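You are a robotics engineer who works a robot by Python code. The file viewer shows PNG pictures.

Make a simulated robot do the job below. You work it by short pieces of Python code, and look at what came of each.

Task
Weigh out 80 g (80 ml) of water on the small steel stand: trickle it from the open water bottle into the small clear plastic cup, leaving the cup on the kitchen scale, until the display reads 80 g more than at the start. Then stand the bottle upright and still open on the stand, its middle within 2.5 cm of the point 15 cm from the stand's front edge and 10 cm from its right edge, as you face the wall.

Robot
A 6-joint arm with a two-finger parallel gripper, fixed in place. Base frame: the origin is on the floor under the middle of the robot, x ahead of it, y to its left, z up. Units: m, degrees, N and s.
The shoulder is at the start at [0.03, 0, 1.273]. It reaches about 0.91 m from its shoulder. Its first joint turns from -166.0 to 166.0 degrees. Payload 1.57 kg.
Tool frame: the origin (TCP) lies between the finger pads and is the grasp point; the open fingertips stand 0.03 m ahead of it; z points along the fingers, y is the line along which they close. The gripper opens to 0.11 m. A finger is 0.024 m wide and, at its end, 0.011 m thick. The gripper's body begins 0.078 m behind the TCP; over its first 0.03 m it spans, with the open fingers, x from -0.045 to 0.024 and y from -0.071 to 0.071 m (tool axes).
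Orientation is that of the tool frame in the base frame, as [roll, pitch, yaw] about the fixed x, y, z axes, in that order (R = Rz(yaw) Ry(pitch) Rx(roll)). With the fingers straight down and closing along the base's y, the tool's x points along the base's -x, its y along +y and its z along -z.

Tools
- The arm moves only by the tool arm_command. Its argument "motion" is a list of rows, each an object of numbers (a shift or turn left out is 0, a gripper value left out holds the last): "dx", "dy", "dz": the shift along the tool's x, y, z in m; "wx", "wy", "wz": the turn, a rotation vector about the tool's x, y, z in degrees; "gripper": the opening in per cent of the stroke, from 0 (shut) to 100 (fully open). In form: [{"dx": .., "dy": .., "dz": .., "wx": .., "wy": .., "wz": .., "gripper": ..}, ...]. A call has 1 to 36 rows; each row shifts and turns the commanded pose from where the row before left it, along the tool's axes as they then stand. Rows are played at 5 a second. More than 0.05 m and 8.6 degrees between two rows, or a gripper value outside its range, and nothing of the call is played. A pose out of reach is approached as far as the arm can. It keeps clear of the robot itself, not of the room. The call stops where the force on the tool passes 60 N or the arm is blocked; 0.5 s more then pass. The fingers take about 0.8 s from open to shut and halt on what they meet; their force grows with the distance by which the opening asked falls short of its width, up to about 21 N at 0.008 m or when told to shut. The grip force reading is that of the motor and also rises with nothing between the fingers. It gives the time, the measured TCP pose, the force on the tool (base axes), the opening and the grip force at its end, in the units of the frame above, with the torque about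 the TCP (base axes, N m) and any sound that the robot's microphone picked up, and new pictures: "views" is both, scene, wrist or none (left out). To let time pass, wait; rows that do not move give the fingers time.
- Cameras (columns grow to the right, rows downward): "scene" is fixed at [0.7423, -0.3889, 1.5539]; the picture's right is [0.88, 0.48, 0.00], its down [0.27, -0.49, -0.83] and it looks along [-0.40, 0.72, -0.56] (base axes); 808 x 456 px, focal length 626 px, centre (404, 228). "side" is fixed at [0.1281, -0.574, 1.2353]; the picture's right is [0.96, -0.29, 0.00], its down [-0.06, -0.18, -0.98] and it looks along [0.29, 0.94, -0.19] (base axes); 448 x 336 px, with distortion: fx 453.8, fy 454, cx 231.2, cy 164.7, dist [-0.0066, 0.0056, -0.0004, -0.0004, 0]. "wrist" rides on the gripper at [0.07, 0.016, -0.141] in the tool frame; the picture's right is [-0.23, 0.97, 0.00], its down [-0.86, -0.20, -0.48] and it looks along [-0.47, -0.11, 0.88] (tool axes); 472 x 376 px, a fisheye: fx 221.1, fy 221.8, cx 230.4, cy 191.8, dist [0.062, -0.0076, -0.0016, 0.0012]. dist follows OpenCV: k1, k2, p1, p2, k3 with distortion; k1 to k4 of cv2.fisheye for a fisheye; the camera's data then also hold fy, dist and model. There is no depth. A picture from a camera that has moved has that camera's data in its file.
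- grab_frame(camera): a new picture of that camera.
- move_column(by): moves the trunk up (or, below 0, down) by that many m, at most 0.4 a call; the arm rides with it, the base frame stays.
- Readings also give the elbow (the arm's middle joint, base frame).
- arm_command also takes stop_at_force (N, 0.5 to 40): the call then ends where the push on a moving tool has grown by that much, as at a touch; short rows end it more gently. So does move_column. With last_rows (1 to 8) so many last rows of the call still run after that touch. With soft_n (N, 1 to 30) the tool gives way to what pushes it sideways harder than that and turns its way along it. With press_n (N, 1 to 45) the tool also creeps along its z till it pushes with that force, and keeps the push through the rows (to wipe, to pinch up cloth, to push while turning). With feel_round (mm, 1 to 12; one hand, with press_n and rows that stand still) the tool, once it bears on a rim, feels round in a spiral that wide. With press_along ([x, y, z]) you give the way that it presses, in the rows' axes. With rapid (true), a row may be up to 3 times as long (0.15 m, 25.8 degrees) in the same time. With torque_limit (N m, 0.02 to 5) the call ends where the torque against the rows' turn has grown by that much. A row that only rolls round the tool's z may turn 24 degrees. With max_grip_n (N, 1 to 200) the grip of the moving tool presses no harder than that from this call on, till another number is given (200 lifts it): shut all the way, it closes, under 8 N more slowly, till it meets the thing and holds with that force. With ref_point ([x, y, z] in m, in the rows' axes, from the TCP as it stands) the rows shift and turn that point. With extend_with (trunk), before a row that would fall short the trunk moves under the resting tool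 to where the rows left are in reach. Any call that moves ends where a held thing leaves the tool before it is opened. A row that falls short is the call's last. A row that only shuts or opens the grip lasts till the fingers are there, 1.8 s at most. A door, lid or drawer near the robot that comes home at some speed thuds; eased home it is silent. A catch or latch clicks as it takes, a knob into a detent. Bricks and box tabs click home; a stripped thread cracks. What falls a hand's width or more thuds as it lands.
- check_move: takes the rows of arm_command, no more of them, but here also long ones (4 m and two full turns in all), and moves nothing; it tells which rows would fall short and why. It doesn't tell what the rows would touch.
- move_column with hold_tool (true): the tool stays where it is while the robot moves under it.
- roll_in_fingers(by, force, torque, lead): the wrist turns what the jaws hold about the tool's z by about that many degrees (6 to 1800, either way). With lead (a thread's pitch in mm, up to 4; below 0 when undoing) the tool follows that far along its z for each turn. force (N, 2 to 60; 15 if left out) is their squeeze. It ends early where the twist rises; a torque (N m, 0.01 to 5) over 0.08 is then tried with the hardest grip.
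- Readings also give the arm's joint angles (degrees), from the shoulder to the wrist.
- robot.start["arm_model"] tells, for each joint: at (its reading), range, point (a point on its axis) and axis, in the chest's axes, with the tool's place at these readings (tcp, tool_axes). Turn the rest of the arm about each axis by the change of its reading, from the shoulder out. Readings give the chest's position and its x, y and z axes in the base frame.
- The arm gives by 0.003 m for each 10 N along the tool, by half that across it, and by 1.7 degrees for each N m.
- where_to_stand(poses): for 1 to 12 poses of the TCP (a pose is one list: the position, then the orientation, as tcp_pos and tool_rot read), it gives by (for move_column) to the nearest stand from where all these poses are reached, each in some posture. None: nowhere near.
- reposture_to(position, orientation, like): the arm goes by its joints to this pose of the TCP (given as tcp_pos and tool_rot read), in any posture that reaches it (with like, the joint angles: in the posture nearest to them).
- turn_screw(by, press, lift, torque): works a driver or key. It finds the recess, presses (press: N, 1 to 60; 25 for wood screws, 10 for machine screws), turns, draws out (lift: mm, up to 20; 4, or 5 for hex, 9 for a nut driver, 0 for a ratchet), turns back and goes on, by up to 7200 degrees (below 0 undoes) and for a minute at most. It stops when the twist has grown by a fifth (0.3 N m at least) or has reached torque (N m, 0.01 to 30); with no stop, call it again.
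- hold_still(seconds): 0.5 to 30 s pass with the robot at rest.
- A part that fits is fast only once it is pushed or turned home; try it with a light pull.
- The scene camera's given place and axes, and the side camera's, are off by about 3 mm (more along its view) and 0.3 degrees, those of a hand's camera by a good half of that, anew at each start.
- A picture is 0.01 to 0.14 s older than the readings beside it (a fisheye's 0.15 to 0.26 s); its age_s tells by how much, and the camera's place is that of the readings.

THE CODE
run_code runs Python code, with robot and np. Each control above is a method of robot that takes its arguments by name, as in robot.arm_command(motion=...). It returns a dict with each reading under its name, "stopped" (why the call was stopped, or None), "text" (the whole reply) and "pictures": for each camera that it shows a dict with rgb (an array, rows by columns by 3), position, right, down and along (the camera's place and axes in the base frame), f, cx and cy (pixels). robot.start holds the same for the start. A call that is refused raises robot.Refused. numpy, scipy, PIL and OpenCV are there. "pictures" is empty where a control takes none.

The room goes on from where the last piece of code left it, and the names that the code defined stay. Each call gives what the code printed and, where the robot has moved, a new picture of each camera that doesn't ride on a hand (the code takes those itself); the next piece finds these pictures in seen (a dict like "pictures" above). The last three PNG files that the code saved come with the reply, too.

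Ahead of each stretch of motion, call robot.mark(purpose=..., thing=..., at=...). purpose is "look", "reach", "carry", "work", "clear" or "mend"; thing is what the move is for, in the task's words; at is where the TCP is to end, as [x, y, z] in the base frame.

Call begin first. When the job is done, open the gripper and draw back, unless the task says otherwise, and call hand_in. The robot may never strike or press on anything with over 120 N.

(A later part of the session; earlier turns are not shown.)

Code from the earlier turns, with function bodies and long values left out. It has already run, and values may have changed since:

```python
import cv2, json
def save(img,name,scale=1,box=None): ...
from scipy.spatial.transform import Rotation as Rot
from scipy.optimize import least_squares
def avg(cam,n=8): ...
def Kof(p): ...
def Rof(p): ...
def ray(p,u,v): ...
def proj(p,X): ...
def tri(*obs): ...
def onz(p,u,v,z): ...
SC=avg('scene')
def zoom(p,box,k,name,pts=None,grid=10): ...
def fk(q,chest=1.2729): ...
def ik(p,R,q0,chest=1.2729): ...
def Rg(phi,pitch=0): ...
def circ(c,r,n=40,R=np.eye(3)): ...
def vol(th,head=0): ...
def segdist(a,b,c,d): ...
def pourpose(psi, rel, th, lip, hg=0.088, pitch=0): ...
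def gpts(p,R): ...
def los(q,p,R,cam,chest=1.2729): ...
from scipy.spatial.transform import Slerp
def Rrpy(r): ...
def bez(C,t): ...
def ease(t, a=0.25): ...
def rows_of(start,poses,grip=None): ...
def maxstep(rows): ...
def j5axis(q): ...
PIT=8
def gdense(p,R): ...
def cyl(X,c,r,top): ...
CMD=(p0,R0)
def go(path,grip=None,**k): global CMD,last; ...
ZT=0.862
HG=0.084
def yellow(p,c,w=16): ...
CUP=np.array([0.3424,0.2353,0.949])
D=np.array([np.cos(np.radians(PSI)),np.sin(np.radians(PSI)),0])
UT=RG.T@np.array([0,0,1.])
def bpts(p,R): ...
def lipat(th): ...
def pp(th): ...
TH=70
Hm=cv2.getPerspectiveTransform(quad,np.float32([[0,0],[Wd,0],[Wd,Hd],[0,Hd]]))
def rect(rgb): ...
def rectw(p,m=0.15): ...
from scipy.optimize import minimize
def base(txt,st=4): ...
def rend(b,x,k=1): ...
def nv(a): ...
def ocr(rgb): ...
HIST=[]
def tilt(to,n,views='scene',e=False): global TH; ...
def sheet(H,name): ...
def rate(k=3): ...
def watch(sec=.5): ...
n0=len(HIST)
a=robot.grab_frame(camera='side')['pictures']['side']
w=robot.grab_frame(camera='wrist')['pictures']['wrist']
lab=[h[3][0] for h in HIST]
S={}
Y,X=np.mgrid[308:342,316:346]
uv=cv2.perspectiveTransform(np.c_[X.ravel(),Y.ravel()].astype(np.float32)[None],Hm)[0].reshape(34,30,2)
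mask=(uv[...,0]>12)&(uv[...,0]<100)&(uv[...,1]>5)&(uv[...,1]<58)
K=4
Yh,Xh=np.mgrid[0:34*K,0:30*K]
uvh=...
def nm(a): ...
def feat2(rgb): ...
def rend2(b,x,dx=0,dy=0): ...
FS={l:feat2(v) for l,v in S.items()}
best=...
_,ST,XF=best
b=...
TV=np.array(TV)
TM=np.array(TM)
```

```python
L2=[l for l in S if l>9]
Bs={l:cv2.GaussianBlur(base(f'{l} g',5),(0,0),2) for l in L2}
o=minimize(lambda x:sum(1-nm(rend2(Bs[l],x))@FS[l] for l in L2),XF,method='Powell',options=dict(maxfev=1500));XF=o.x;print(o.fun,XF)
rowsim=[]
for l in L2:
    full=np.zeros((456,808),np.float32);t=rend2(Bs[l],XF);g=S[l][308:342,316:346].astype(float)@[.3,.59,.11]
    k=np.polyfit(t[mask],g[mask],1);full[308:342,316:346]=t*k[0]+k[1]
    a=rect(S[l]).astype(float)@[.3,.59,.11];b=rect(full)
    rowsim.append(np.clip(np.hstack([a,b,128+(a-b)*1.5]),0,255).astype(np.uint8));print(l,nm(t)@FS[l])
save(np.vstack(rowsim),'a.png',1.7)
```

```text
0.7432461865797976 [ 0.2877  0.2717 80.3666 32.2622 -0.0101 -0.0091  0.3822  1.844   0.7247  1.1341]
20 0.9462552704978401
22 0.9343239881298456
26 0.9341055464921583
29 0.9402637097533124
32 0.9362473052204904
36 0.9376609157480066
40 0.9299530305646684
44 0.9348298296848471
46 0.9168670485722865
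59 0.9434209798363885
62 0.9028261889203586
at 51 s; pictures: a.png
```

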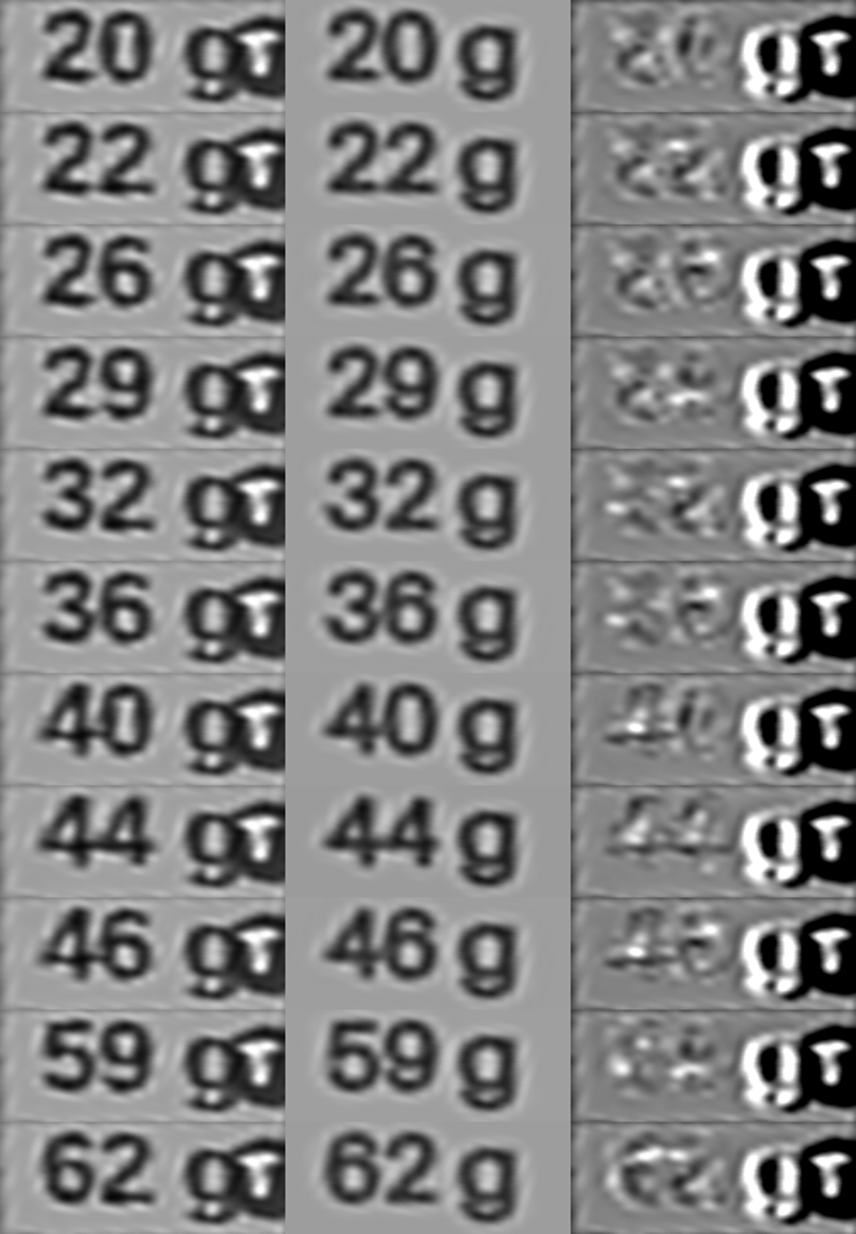

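```python
def gr(rgb): return cv2.GaussianBlur((rect(rgb).astype(np.float32)@np.float32([.3,.59,.11])),(0,0),1.2)
def cut(g,cx): return g[3:54,cx-16:cx+17].copy()
def syn(n):
    full=np.ones((456,808),np.float32);full[308:342,316:346]=rend2(cv2.GaussianBlur(base(f'{n} g',5),(0,0),2),XF);return cv2.GaussianBlur(rect(full*150),(0,0),1.2)
def build():
    global DG
    DG={d:[] for d in range(10)}
    for l,v in S.items():
        g=gr(v)
        if l<10:DG[l].append(cut(g,57))
        else:DG[l//10].append(cut(g,40));DG[l%10].append(cut(g,74))
    for d in range(1,10): g=syn(11*d);DG[d]+=[cut(g,40),cut(g,74)]
build()
def dsc(g,cx): return np.array([max(cv2.matchTemplate(g[2:55,cx-18:cx+19],t,cv2.TM_CCOEFF_NORMED).max() for t in DG[d]) for d in range(10)])
def ocr(rgb):
    g=gr(rgb);a=dsc(g,40);b=dsc(g,74);a[:6]=0
    return int(10*a.argmax()+b.argmax()),round(float(min(a.max(),b.max())),3),round(float(min(np.diff(np.sort(a))[-1],np.diff(np.sort(b))[-1])),3)
print(ocr(seen['scene']['rgb']))
n0=len(HIST)
robot.mark(purpose='work',thing='water from the bottle into the cup',at=pp(82)[0].tolist())
OFF=-D*.0005
o=tilt(81.75,9)
for i in range(16):
    o=watch();v=[h[3][0] for h in HIST[-4:]]
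    if i>=1 and v[-1]>=85 and v[-2]>=80: tilt(TH-3,3);break
    if i>=4 and 0<=v[-1]-v[-3]<=1 and v[-1]>70: break
sheet(HIST[n0:],'a.png');save(HIST[n0+3][4],'b.png',6,(310,230,470,370));save(HIST[-1][4],'c.png',6,(310,230,470,370))
```

```text
(62, 1.0, 0.149)
53.6 81.75 82.01 (64, 0.986, 0.133) None
54.3 81.75 81.99 (69, 0.997, 0.145)
55.1 81.75 81.99 (72, 0.92, 0.264)
55.9 81.75 81.99 (74, 0.909, 0.355)
56.7 81.75 81.99 (75, 0.913, 0.083)
57.5 81.75 81.99 (76, 0.902, 0.066)
58.3 81.75 81.99 (76, 0.903, 0.064)
at 59 s; pictures: scene, side, a.png, b.png, c.png
```

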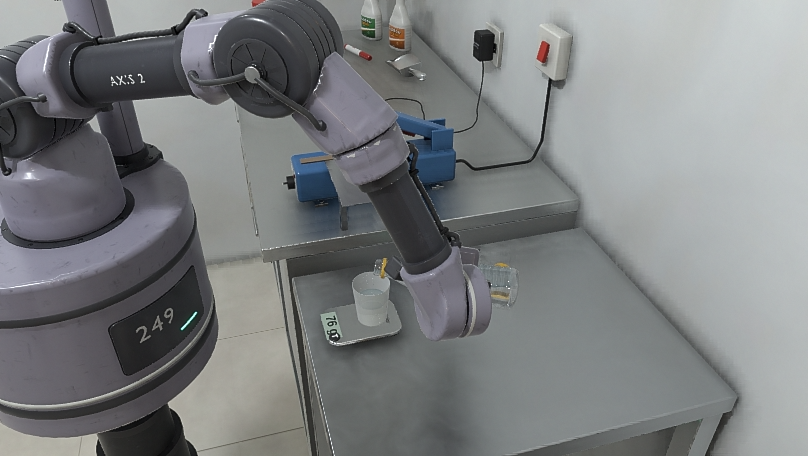

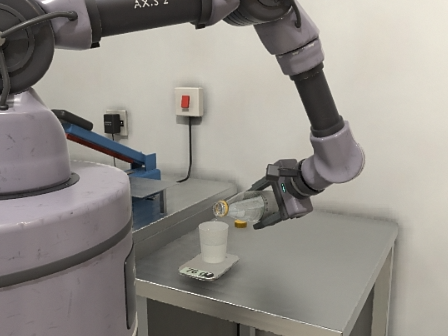

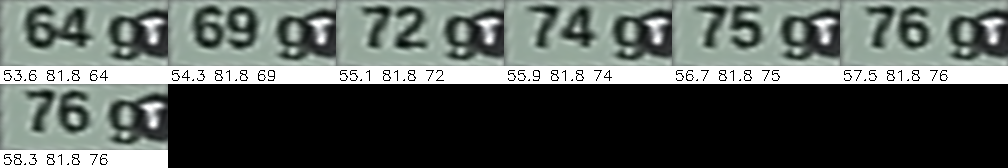

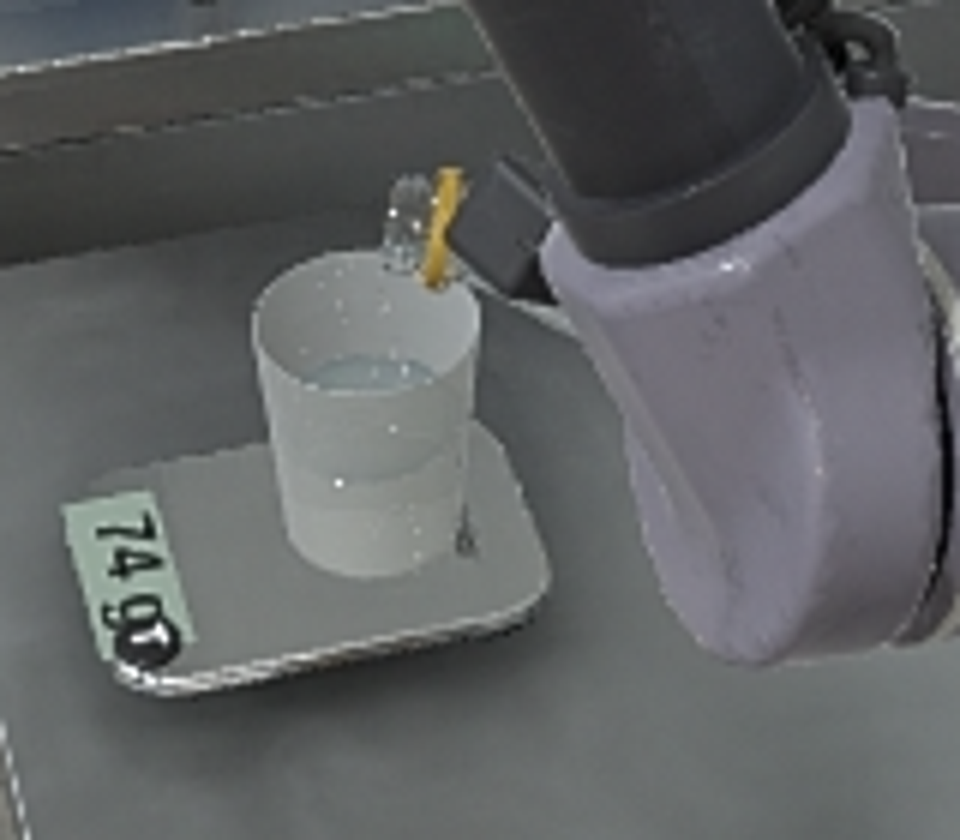

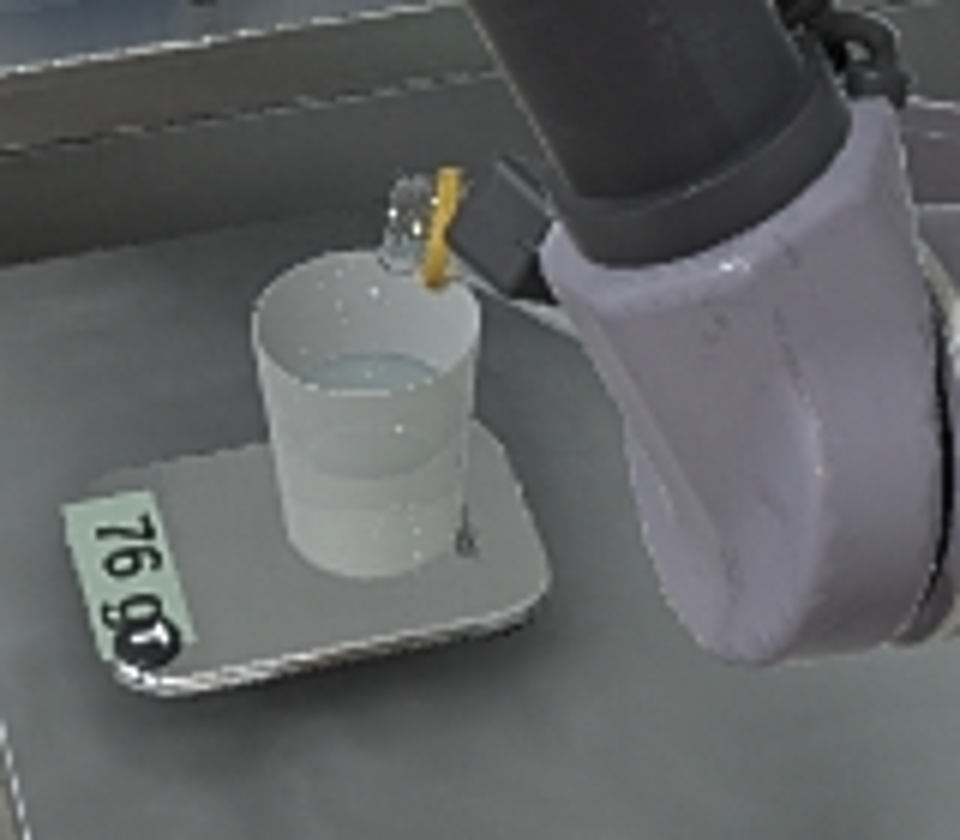

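```python
for h in HIST[n0:]:S[h[3][0]]=h[4]
build();n0=len(HIST)
g=robot.grab_frame(camera='scene')['pictures']['scene']['rgb'];m0=ocr(g)[0];print('now',ocr(g))
assert 76<=m0<=87
o=tilt(TH+(88-m0)/17.5*0.9,8);tl=HIST[-1][0]
for i in range(30):
    H=HIST[n0:];v=H[-1][3][0];t=H[-1][0]
    k=max(0,len(H)-4);q=(v-H[k][3][0])/(t-H[k][0]) if len(H)>1 else (v-m0)/1.5
    if v>=88 or (v>=85 and v+q*1.0>=88.0):
        break
    if t-tl>2.2 and q<0.6 and TH<82.6 and (v<=86 or q==0):
        tilt(TH+(.15 if v<=85 else .08),3);tl=HIST[-1][0]
    else: watch()
tilt(TH-5,5,e=True)
watch(1.5)
sheet(HIST[n0:],'a.png');save(HIST[-1][4],'c.png',6,(310,230,470,370))
```

```text
now (77, 0.95, 0.279)
62.8 82.32 82.3 (78, 0.97, 0.095) None
63.5 82.32 82.3 (80, 0.957, 0.097)
64.3 82.32 82.3 (82, 0.96, 0.106)
65.2 82.32 82.3 (84, 0.966, 0.107)
66.0 82.32 82.3 (85, 0.956, 0.102)
66.8 82.32 82.3 (86, 0.956, 0.073)
67.6 82.32 82.3 (86, 0.957, 0.072)
68.1 82.32 82.3 (86, 0.957, 0.074)
68.9 82.4 82.3 (86, 0.957, 0.073) None
69.6 82.4 82.3 (86, 0.957, 0.073)
70.1 82.4 82.3 (86, 0.956, 0.073)
70.6 82.4 82.3 (86, 0.957, 0.072)
71.2 82.4 82.3 (86, 0.957, 0.073)
71.8 82.48 82.3 (86, 0.957, 0.073) None
72.3 82.48 82.3 (86, 0.956, 0.073)
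72.8 82.48 82.3 (86, 0.958, 0.072)
73.3 82.48 82.3 (86, 0.957, 0.073)
73.8 82.48 82.3 (86, 0.956, 0.072)
74.4 82.48 82.3 (86, 0.957, 0.073)
75.0 82.56 82.31 (87, 0.955, 0.106) None
75.7 82.56 82.3 (87, 0.955, 0.103)
76.2 82.56 82.3 (87, 0.956, 0.105)
76.7 82.56 82.3 (87, 0.955, 0.105)
77.2 82.56 82.3 (87, 0.955, 0.104)
78.0 82.64 82.71 (87, 0.955, 0.105) None
78.7 82.64 82.71 (87, 0.955, 0.104)
79.5 82.64 82.71 (89, 0.955, 0.102)
81.1 77.64 77.86 (90, 0.942, 0.13) None
82.8 77.64 77.86 (90, 0.942, 0.13)
at 83 s; pictures: scene, side, a.png, c.png
```

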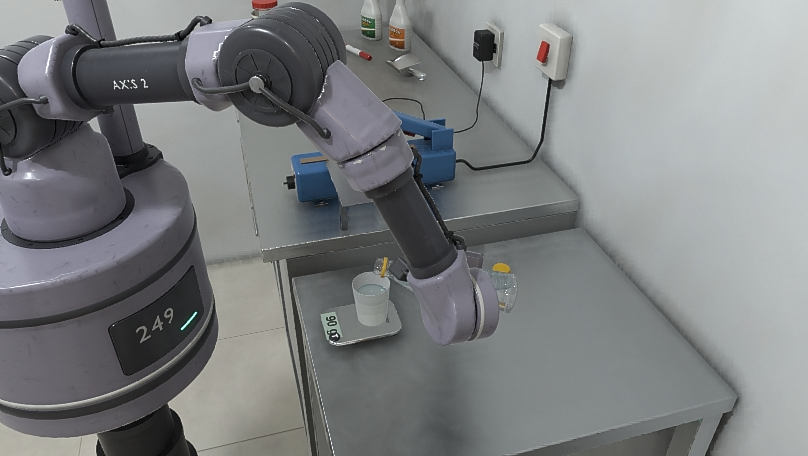

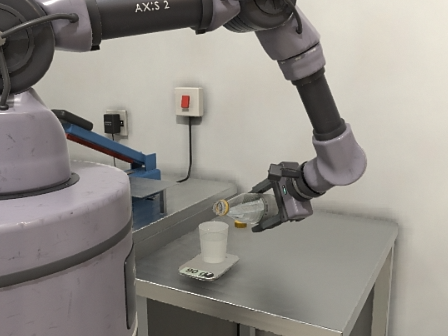

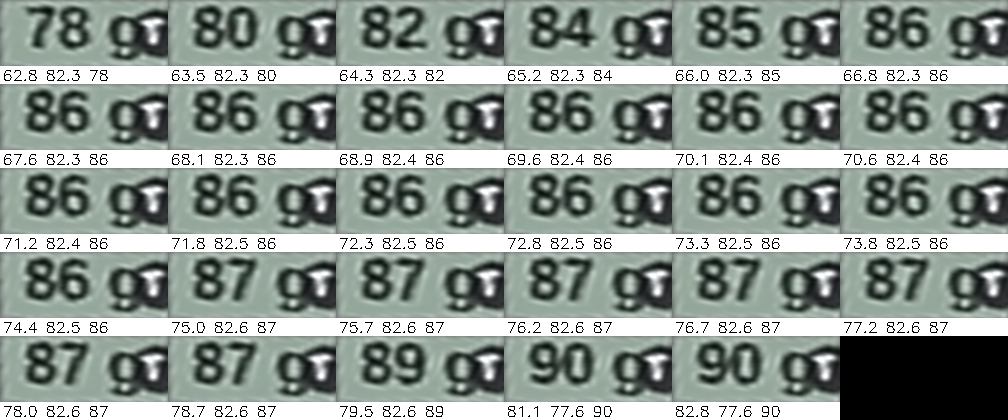

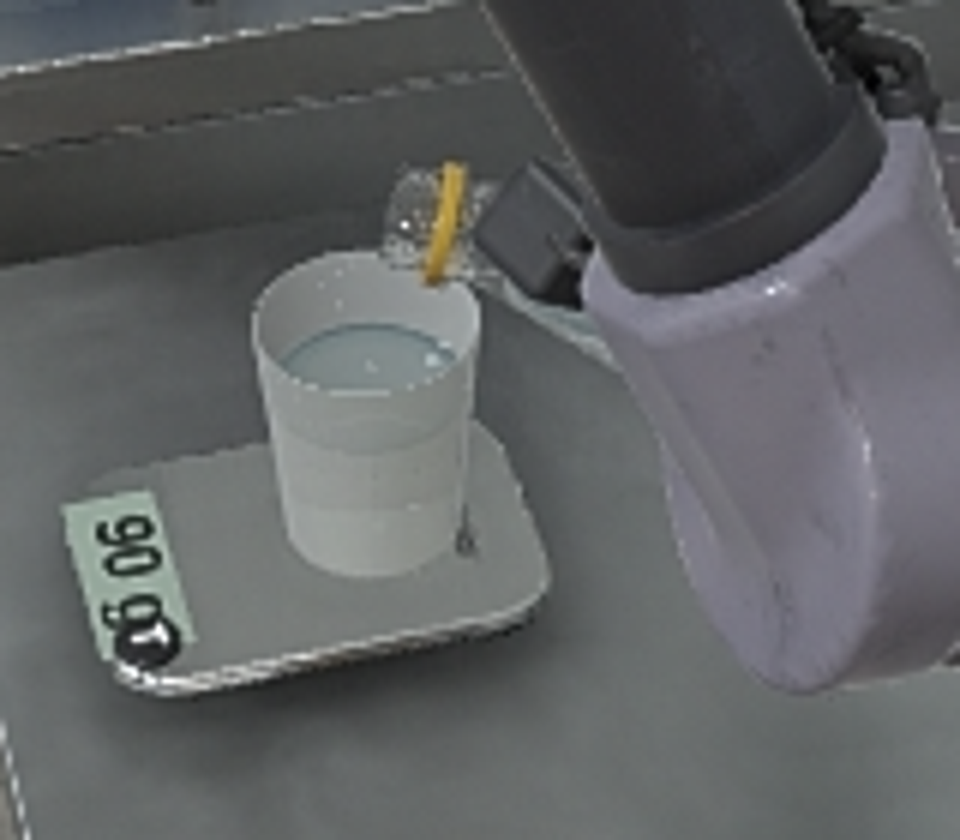

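```python
U=np.array([1,1,0])/2**.5;RR=np.array([1,-1,0])/2**.5
TGT=U*(0.301+.15)+RR*(0.357-.10)+[0,0,ZT];GP=TGT+[0,0,HG];RP=Rg(95,PIT);print(TGT)
p1,R1=CMD;sl=Slerp([0,1],Rot.from_matrix([R1,RP]))
N=34;path=[]
for t in np.linspace(0,1,N+1)[1:]:
    path.append((bez([p1,p1+[0.008,0,.06],GP+[0.005,0.03,.065],GP+[0,0,.008]],ease(t,.25)),sl(ease(min(1,t/.88),.3)).as_matrix()))
rim=circ(CUP,.0285,120)
gap=[min(np.linalg.norm(bpts(*x)[:,None]-rim[None],axis=2).min(),cyl(gdense(*x),CUP,.03,.95)) for x in path]
low=[bpts(*x)[:,2].min()-ZT for x in path]
print(np.round(gap,3),np.round(low,3),np.round([np.degrees(np.arccos(min(1,(x[1]@UT)[2]))) for x in path],1),min(gpts(*x)[:,2].min() for x in path))
rows=rows_of(CMD,path);c=robot.check_move(motion=rows)['text'];print(c,maxstep(rows))
assert min(gap)>.01 and min(low)>.007 and 'every row' in c
robot.mark(purpose='carry',thing='open water bottle',at=GP.tolist())
r=go(path);print(r['text'])
W4=avg('wrist',4);SC4=avg('scene',4);SD4=avg('side',4)
pm=(np.array(r['tcp_pos']),Rrpy(r['tool_rot']))
edge=np.vstack([np.linspace(U*.301+RR*.357,U*.301-RR*.08,40),np.linspace(U*.301+RR*.357,U*.865+RR*.357,50)])+[0,0,ZT]
ex=np.vstack([bpts(*pm)[-80:],bpts(*pm)[:40],edge])
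zoom(W4,(0,0,472,376),2.5,'a.png',ex,grid=50);zoom(SC4,(290,230,760,456),3,'b.png',ex,grid=20);zoom(SD4,(130,130,420,336),4,'c.png',ex,grid=20)
```

```text
[0.5006 0.1372 0.862 ]
[0.013 0.015 0.018 0.022 0.027 0.033 0.039 0.046 0.053 0.057 0.054 0.051 0.049 0.047 0.046 0.047 0.048 0.051 0.054 0.058 0.062 0.065 0.068 0.071
 0.074 0.077 0.079 0.081 0.083 0.084 0.084 0.085 0.085 0.085] [0.045 0.045 0.046 0.047 0.049 0.05  0.052 0.053 0.055 0.056 0.056 0.055 0.055 0.054 0.053 0.052 0.05  0.049 0.047 0.045 0.043 0.041 0.038 0.035
 0.032 0.028 0.024 0.021 0.017 0.014 0.011 0.01  0.008 0.008] [77.4 76.9 75.9 74.6 72.8 70.7 68.1 65.1 61.7 58.1 54.4 50.8 47.1 43.3 39.6 35.8 32.1 28.3 24.5 20.7 16.9 13.3 10.2  7.5  5.1  3.3  1.8  0.8  0.2
  0.   0.   0.   0.   0. ] 0.8990863037623125
every row is in reach (np.float64(0.008601426252987186), np.float64(4.3496776119543))
clock: 89.7
tcp_pos: [0.5009, 0.1383, 0.9556]
tool_rot: [177.7, -82.2, 97.4]
ft_force: [-0.2, -0.9, -2.8]
wrist_torque: [0.02, -0.02, 0.0]
gripper_width: 0.0623
finger_force: 12.2
joint angles: [11.7, 85.0, 0.0, 72.1, 36.9, 108.2, -13.1]
elbow: [0.3674, -0.0701, 1.2676]
joints allow a turn about the tool's z of: [180.0, -160.0]
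trunk travel left (down, up): [-0.266, 0.324]
chest position: [0.0003, 0.0001, 1.2729]
chest axes: [[1.0, 0.0, -0.0003], [0.0, 1.0, 0.0], [0.0003, 0.0, 1.0]]
at 90 s; pictures: scene, side, a.png, b.png, c.png
```

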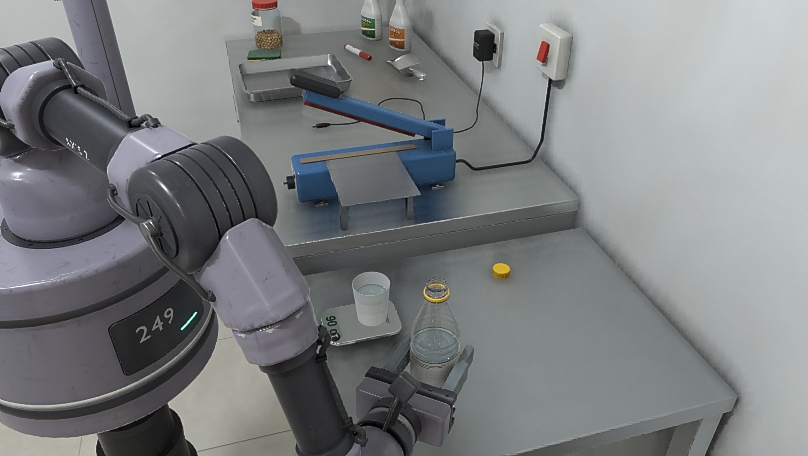

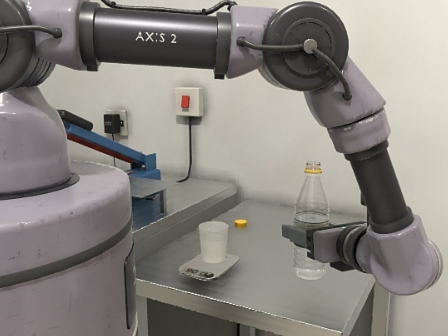

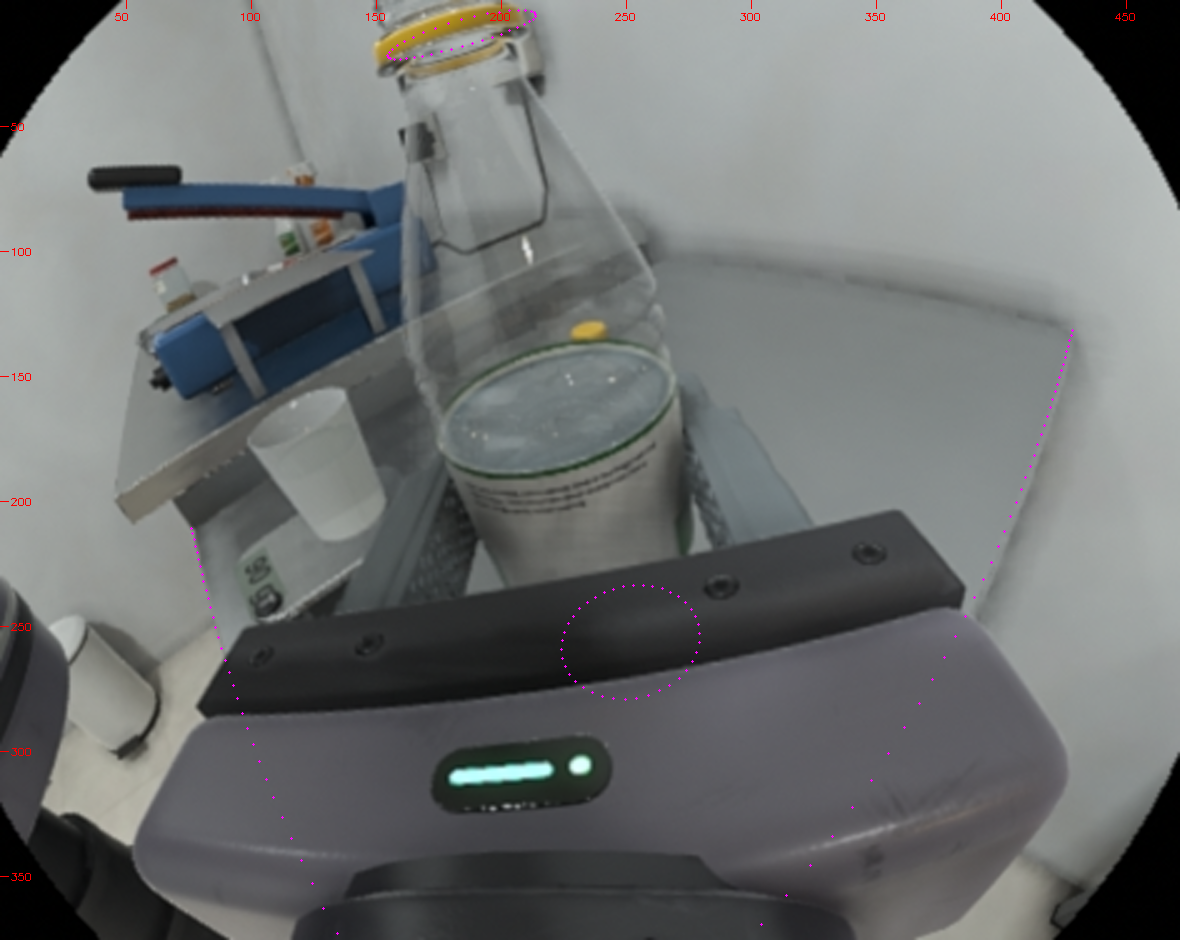

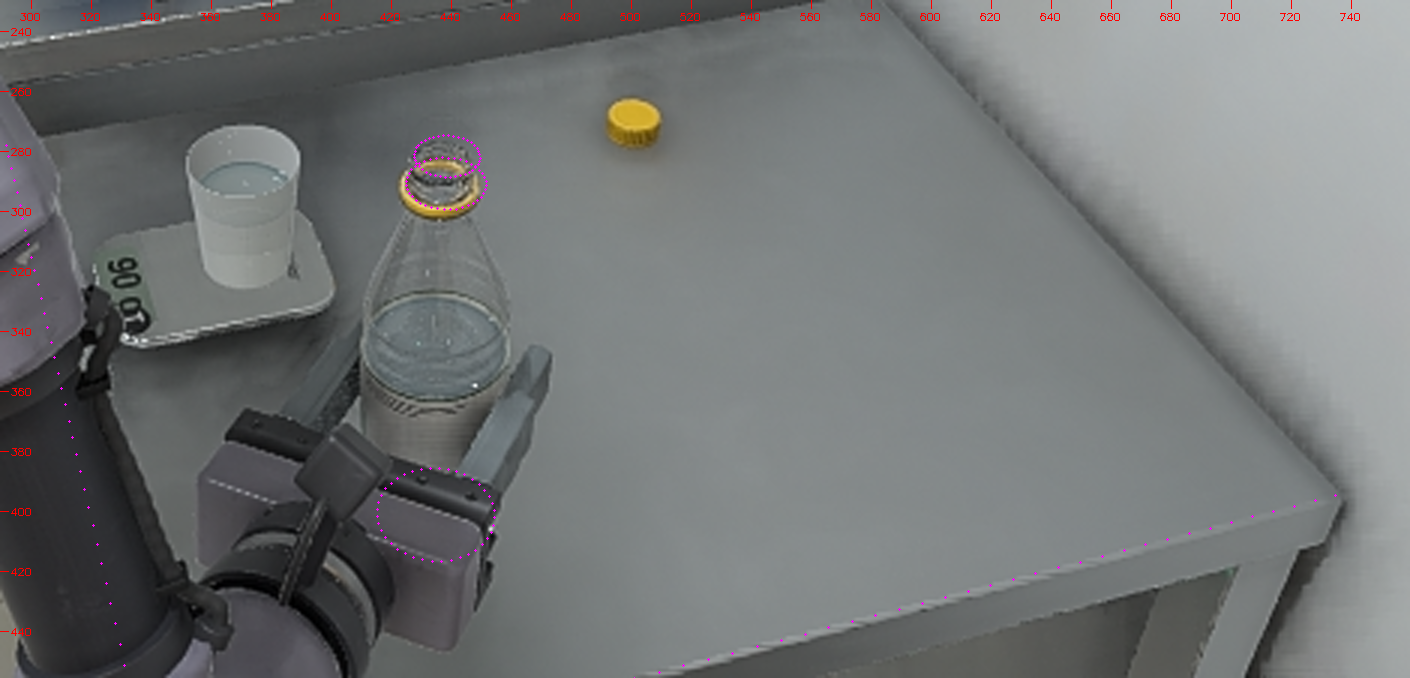

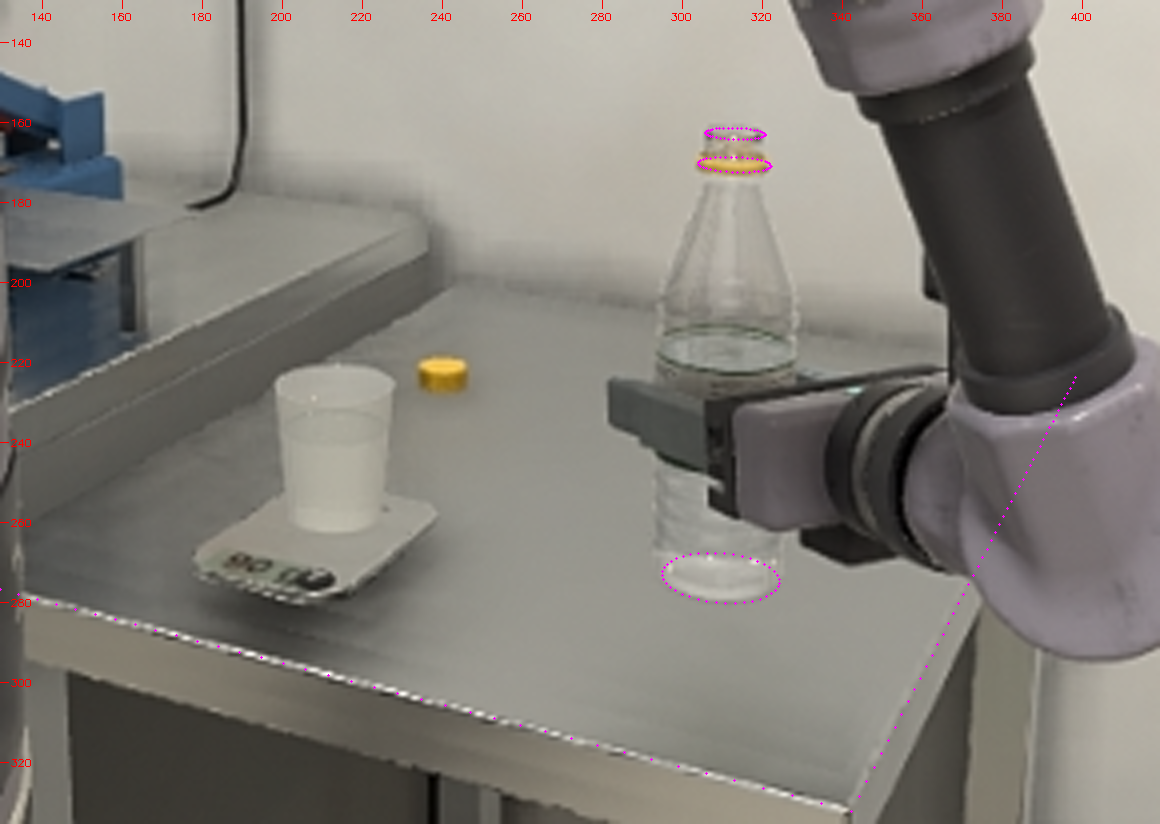

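```python
robot.mark(purpose='carry',thing='open water bottle',at=GP.tolist())
path=[(GP+[0,0,z],RP) for z in (.006,.004,.0025,.001,0,-.001,-.002)]
r=go(path,stop_at_force=4.5);print(r['text'])
r=robot.hold_still(seconds=.5);print(r['text'])
```

```text
clock: 91.9
tcp_pos: [0.5001, 0.1385, 0.9462]
tool_rot: [177.7, -82.1, 97.4]
ft_force: [1.2, -0.3, -2.3]
wrist_torque: [0.04, -0.01, 0.0]
gripper_width: 0.0621
finger_force: 12.5
joint angles: [11.7, 86.5, 0.0, 70.5, 36.9, 108.2, -13.0]
elbow: [0.3664, -0.0712, 1.2574]
joints allow a turn about the tool's z of: [180.0, -160.0]
trunk travel left (down, up): [-0.266, 0.324]
chest position: [0.0002, 0.0002, 1.2729]
chest axes: [[1.0, 0.0, -0.0002], [0.0, 1.0, -0.0001], [0.0002, 0.0001, 1.0]]
stopped in row 7: the force on the tool changed by as much as was asked; the commanded pose now lies on the row's line, as far along as the tool got
clock: 92.4
tcp_pos: [0.5001, 0.1386, 0.9461]
tool_rot: [177.7, -82.0, 97.3]
ft_force: [0.6, -0.7, -1.5]
mean force: [-0.08, 0.28, -1.37]
wrist_torque: [-0.04, -0.01, 0.01]
gripper_width: 0.0621
finger_force: 12.9
joint angles: [11.7, 86.5, 0.0, 70.5, 36.9, 108.1, -13.0]
elbow: [0.3664, -0.0712, 1.2574]
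trunk travel left (down, up): [-0.266, 0.324]
chest position: [0.0001, 0.0001, 1.2729]
chest axes: [[1.0, 0.0, -0.0001], [0.0, 1.0, 0.0], [0.0001, 0.0, 1.0]]
at 92 s; pictures: scene, side
```

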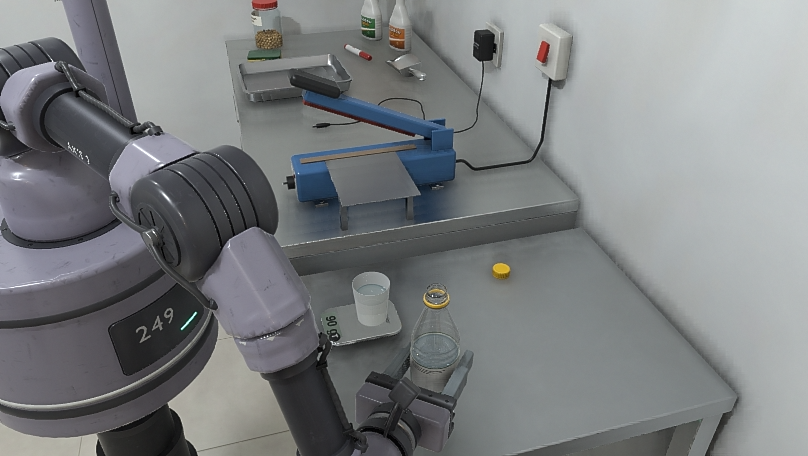

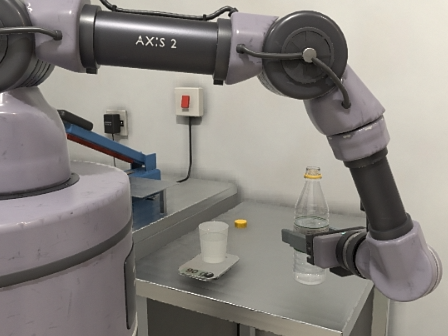

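```python
p1,R1=CMD;END=p1-R1[:,2]*0.13+[0,0,.07]
path=[(bez([p1,p1-R1[:,2]*0.10,END],ease(t,.35)),R1) for t in np.linspace(0,1,12)[1:]]
c=robot.check_move(motion=rows_of(CMD,path))['text'];print(c);assert 'every row' in c
robot.mark(purpose='clear',thing='open water bottle',at=END.tolist())
r=robot.arm_command(motion=[{'gripper':100}]);print(r['gripper_width'],r['stopped'],r['text'][-200:])
assert r['gripper_width']>.1
r=go(path,100);print(r['text'])
W5=avg('wrist',4);SC5=avg('scene',6);SD5=avg('side',6)
ex=np.vstack([circ(TGT,.027),circ(TGT+[0,0,.197],.016),edge])
zoom(W5,(0,0,472,376),2.5,'a.png',ex,grid=50);zoom(SC5,(290,230,560,456),4.5,'b.png',ex,grid=20);zoom(SD5,(130,130,420,336),4,'c.png',ex,grid=20)
print(ocr(SC5['rgb']))
```

```text
every row is in reach
0.1098 None allow a turn about the tool's z of: [180.0, -160.0]
trunk travel left (down, up): [-0.266, 0.324]
chest position: [-0.0, 0.0001, 1.2729]
chest axes: [[1.0, 0.0, 0.0], [0.0, 1.0, 0.0], [0.0, 0.0, 1.0]]
clock: 96.0
tcp_pos: [0.5131, 0.0087, 1.033]
tool_rot: [-179.7, -81.7, 94.8]
ft_force: [-0.2, 0.9, -0.3]
wrist_torque: [0.01, 0.03, 0.02]
gripper_width: 0.1098
finger_force: 0.0
joint angles: [24.5, 78.0, 0.0, 67.3, 17.8, 123.2, -12.6]
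elbow: [0.343, -0.1431, 1.3072]
joints allow a turn about the tool's z of: [180.0, -160.0]
trunk travel left (down, up): [-0.266, 0.324]
chest position: [-0.0, 0.0001, 1.2729]
chest axes: [[1.0, 0.0, 0.0], [0.0, 1.0, 0.0], [0.0, 0.0, 1.0]]
(90, 0.942, 0.132)
at 96 s; pictures: scene, side, a.png, b.png, c.png
```

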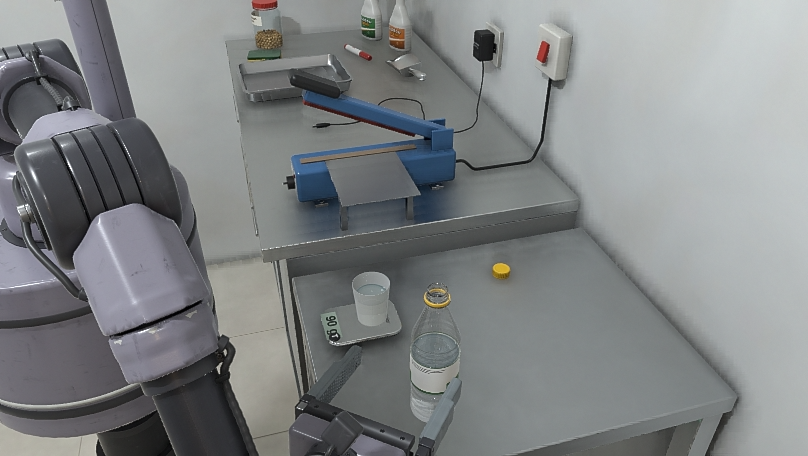

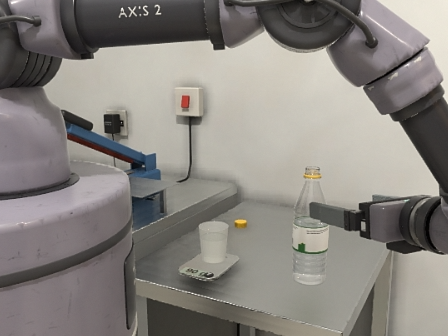

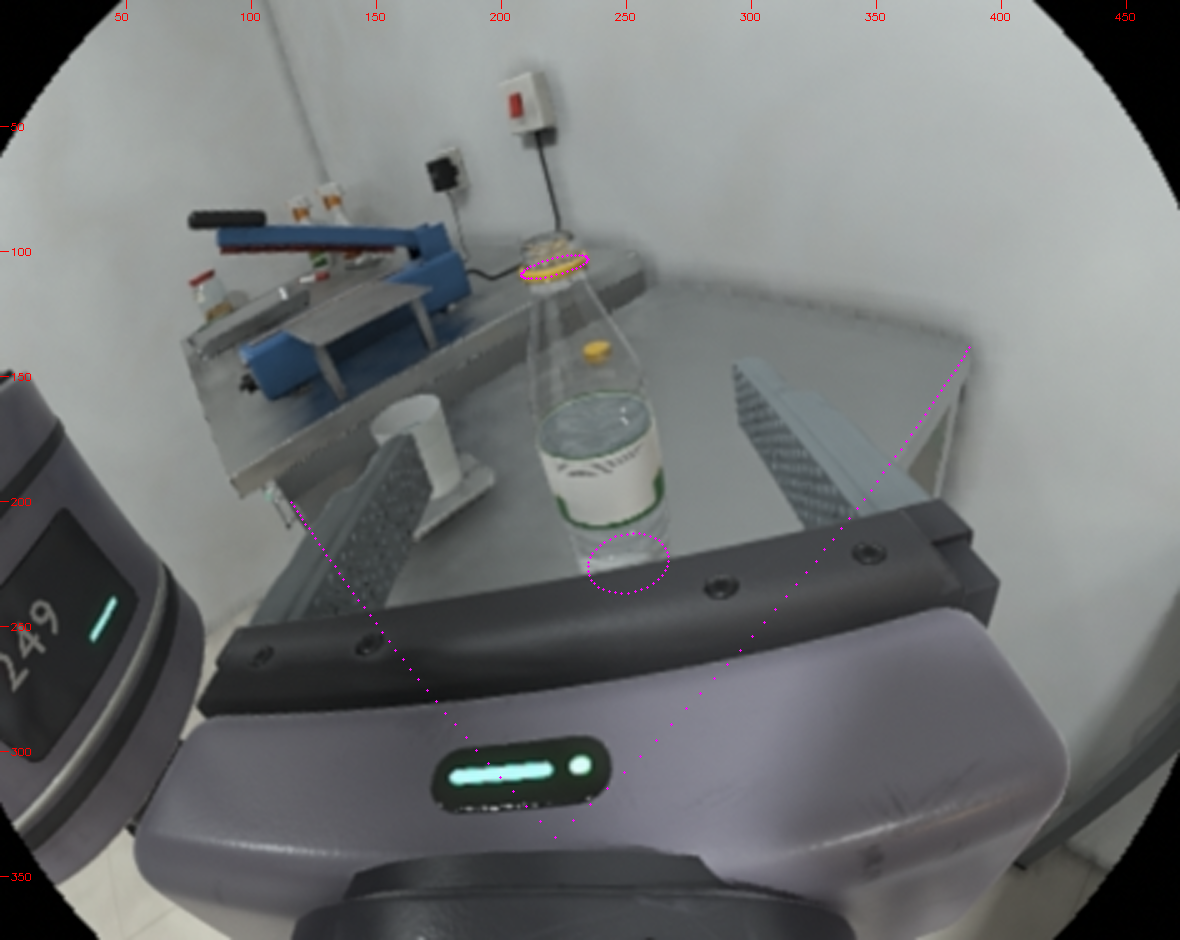

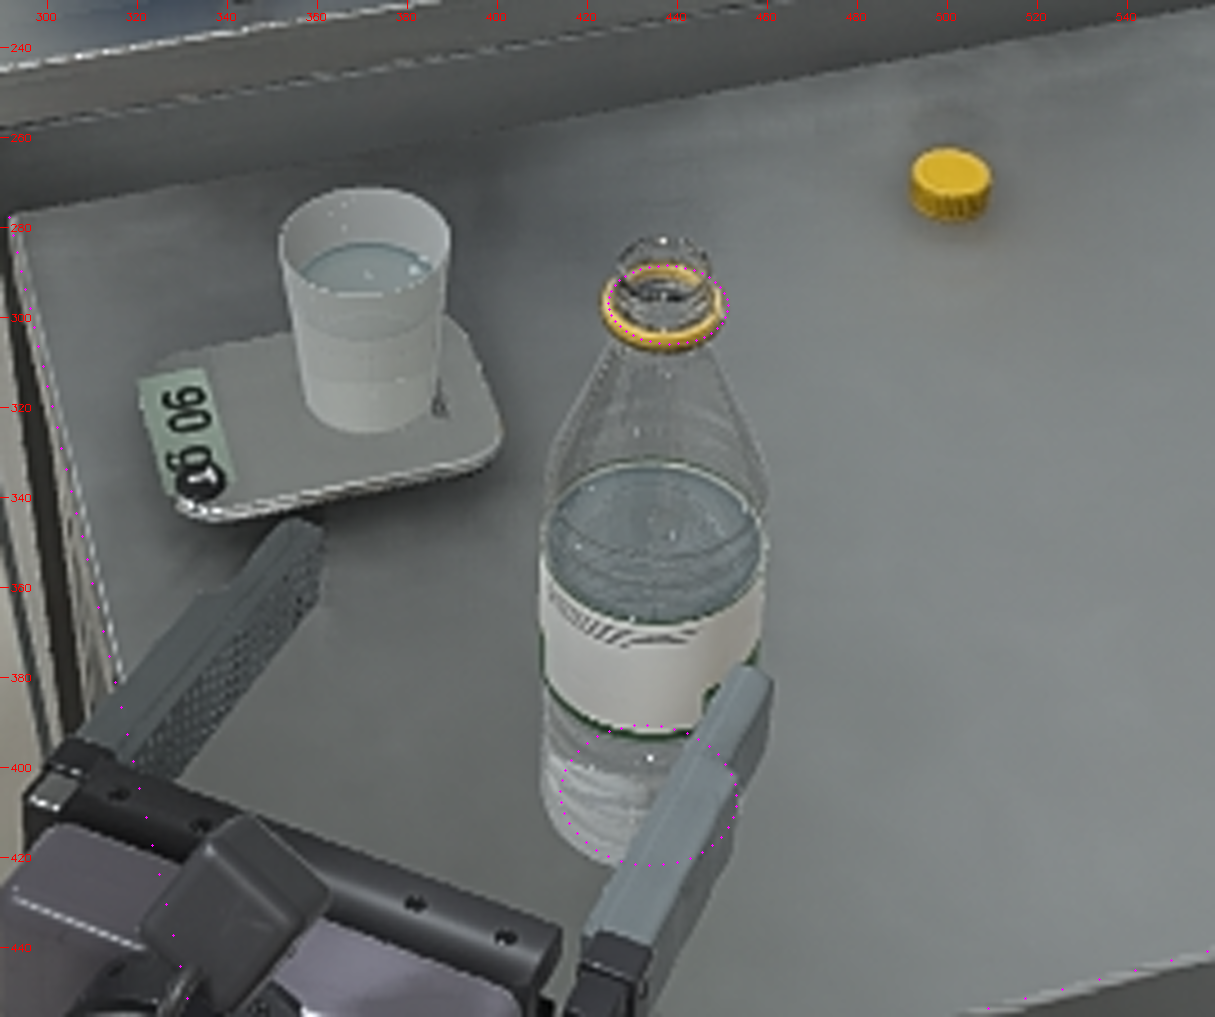

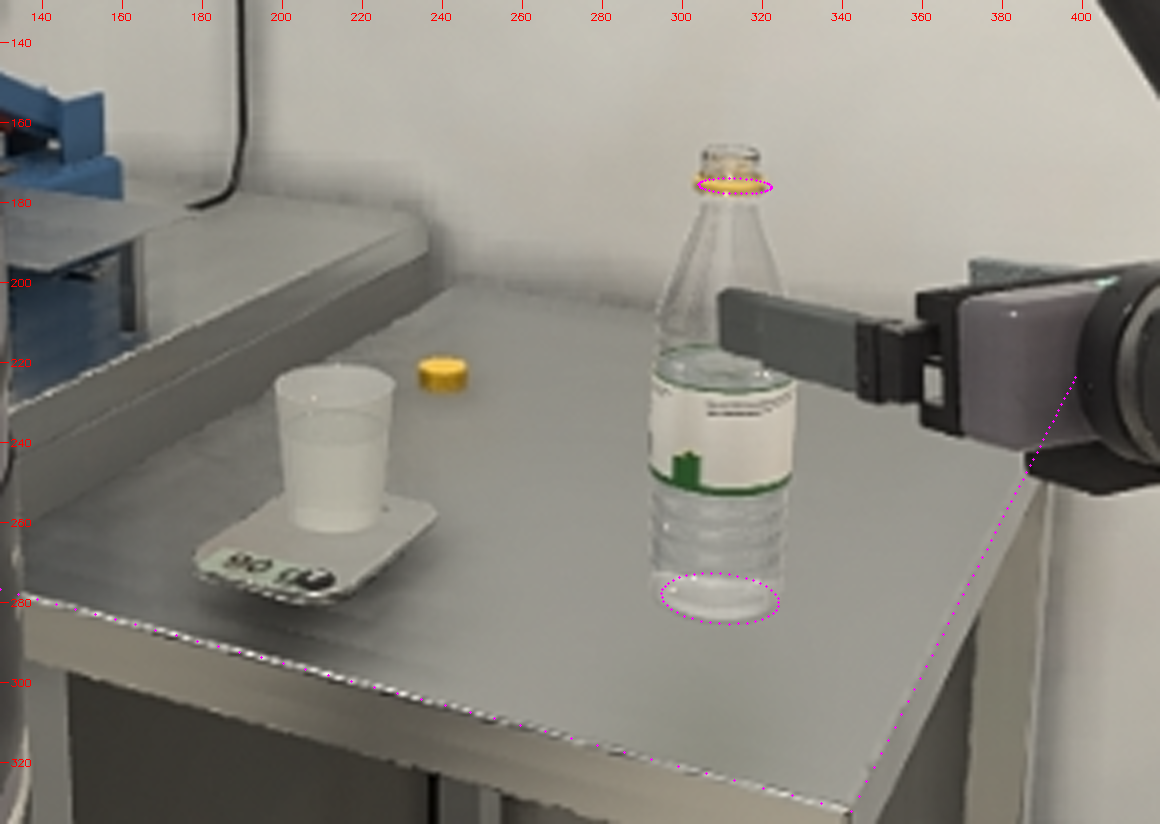

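Request:
hand_in()

```text
Handed in.
```

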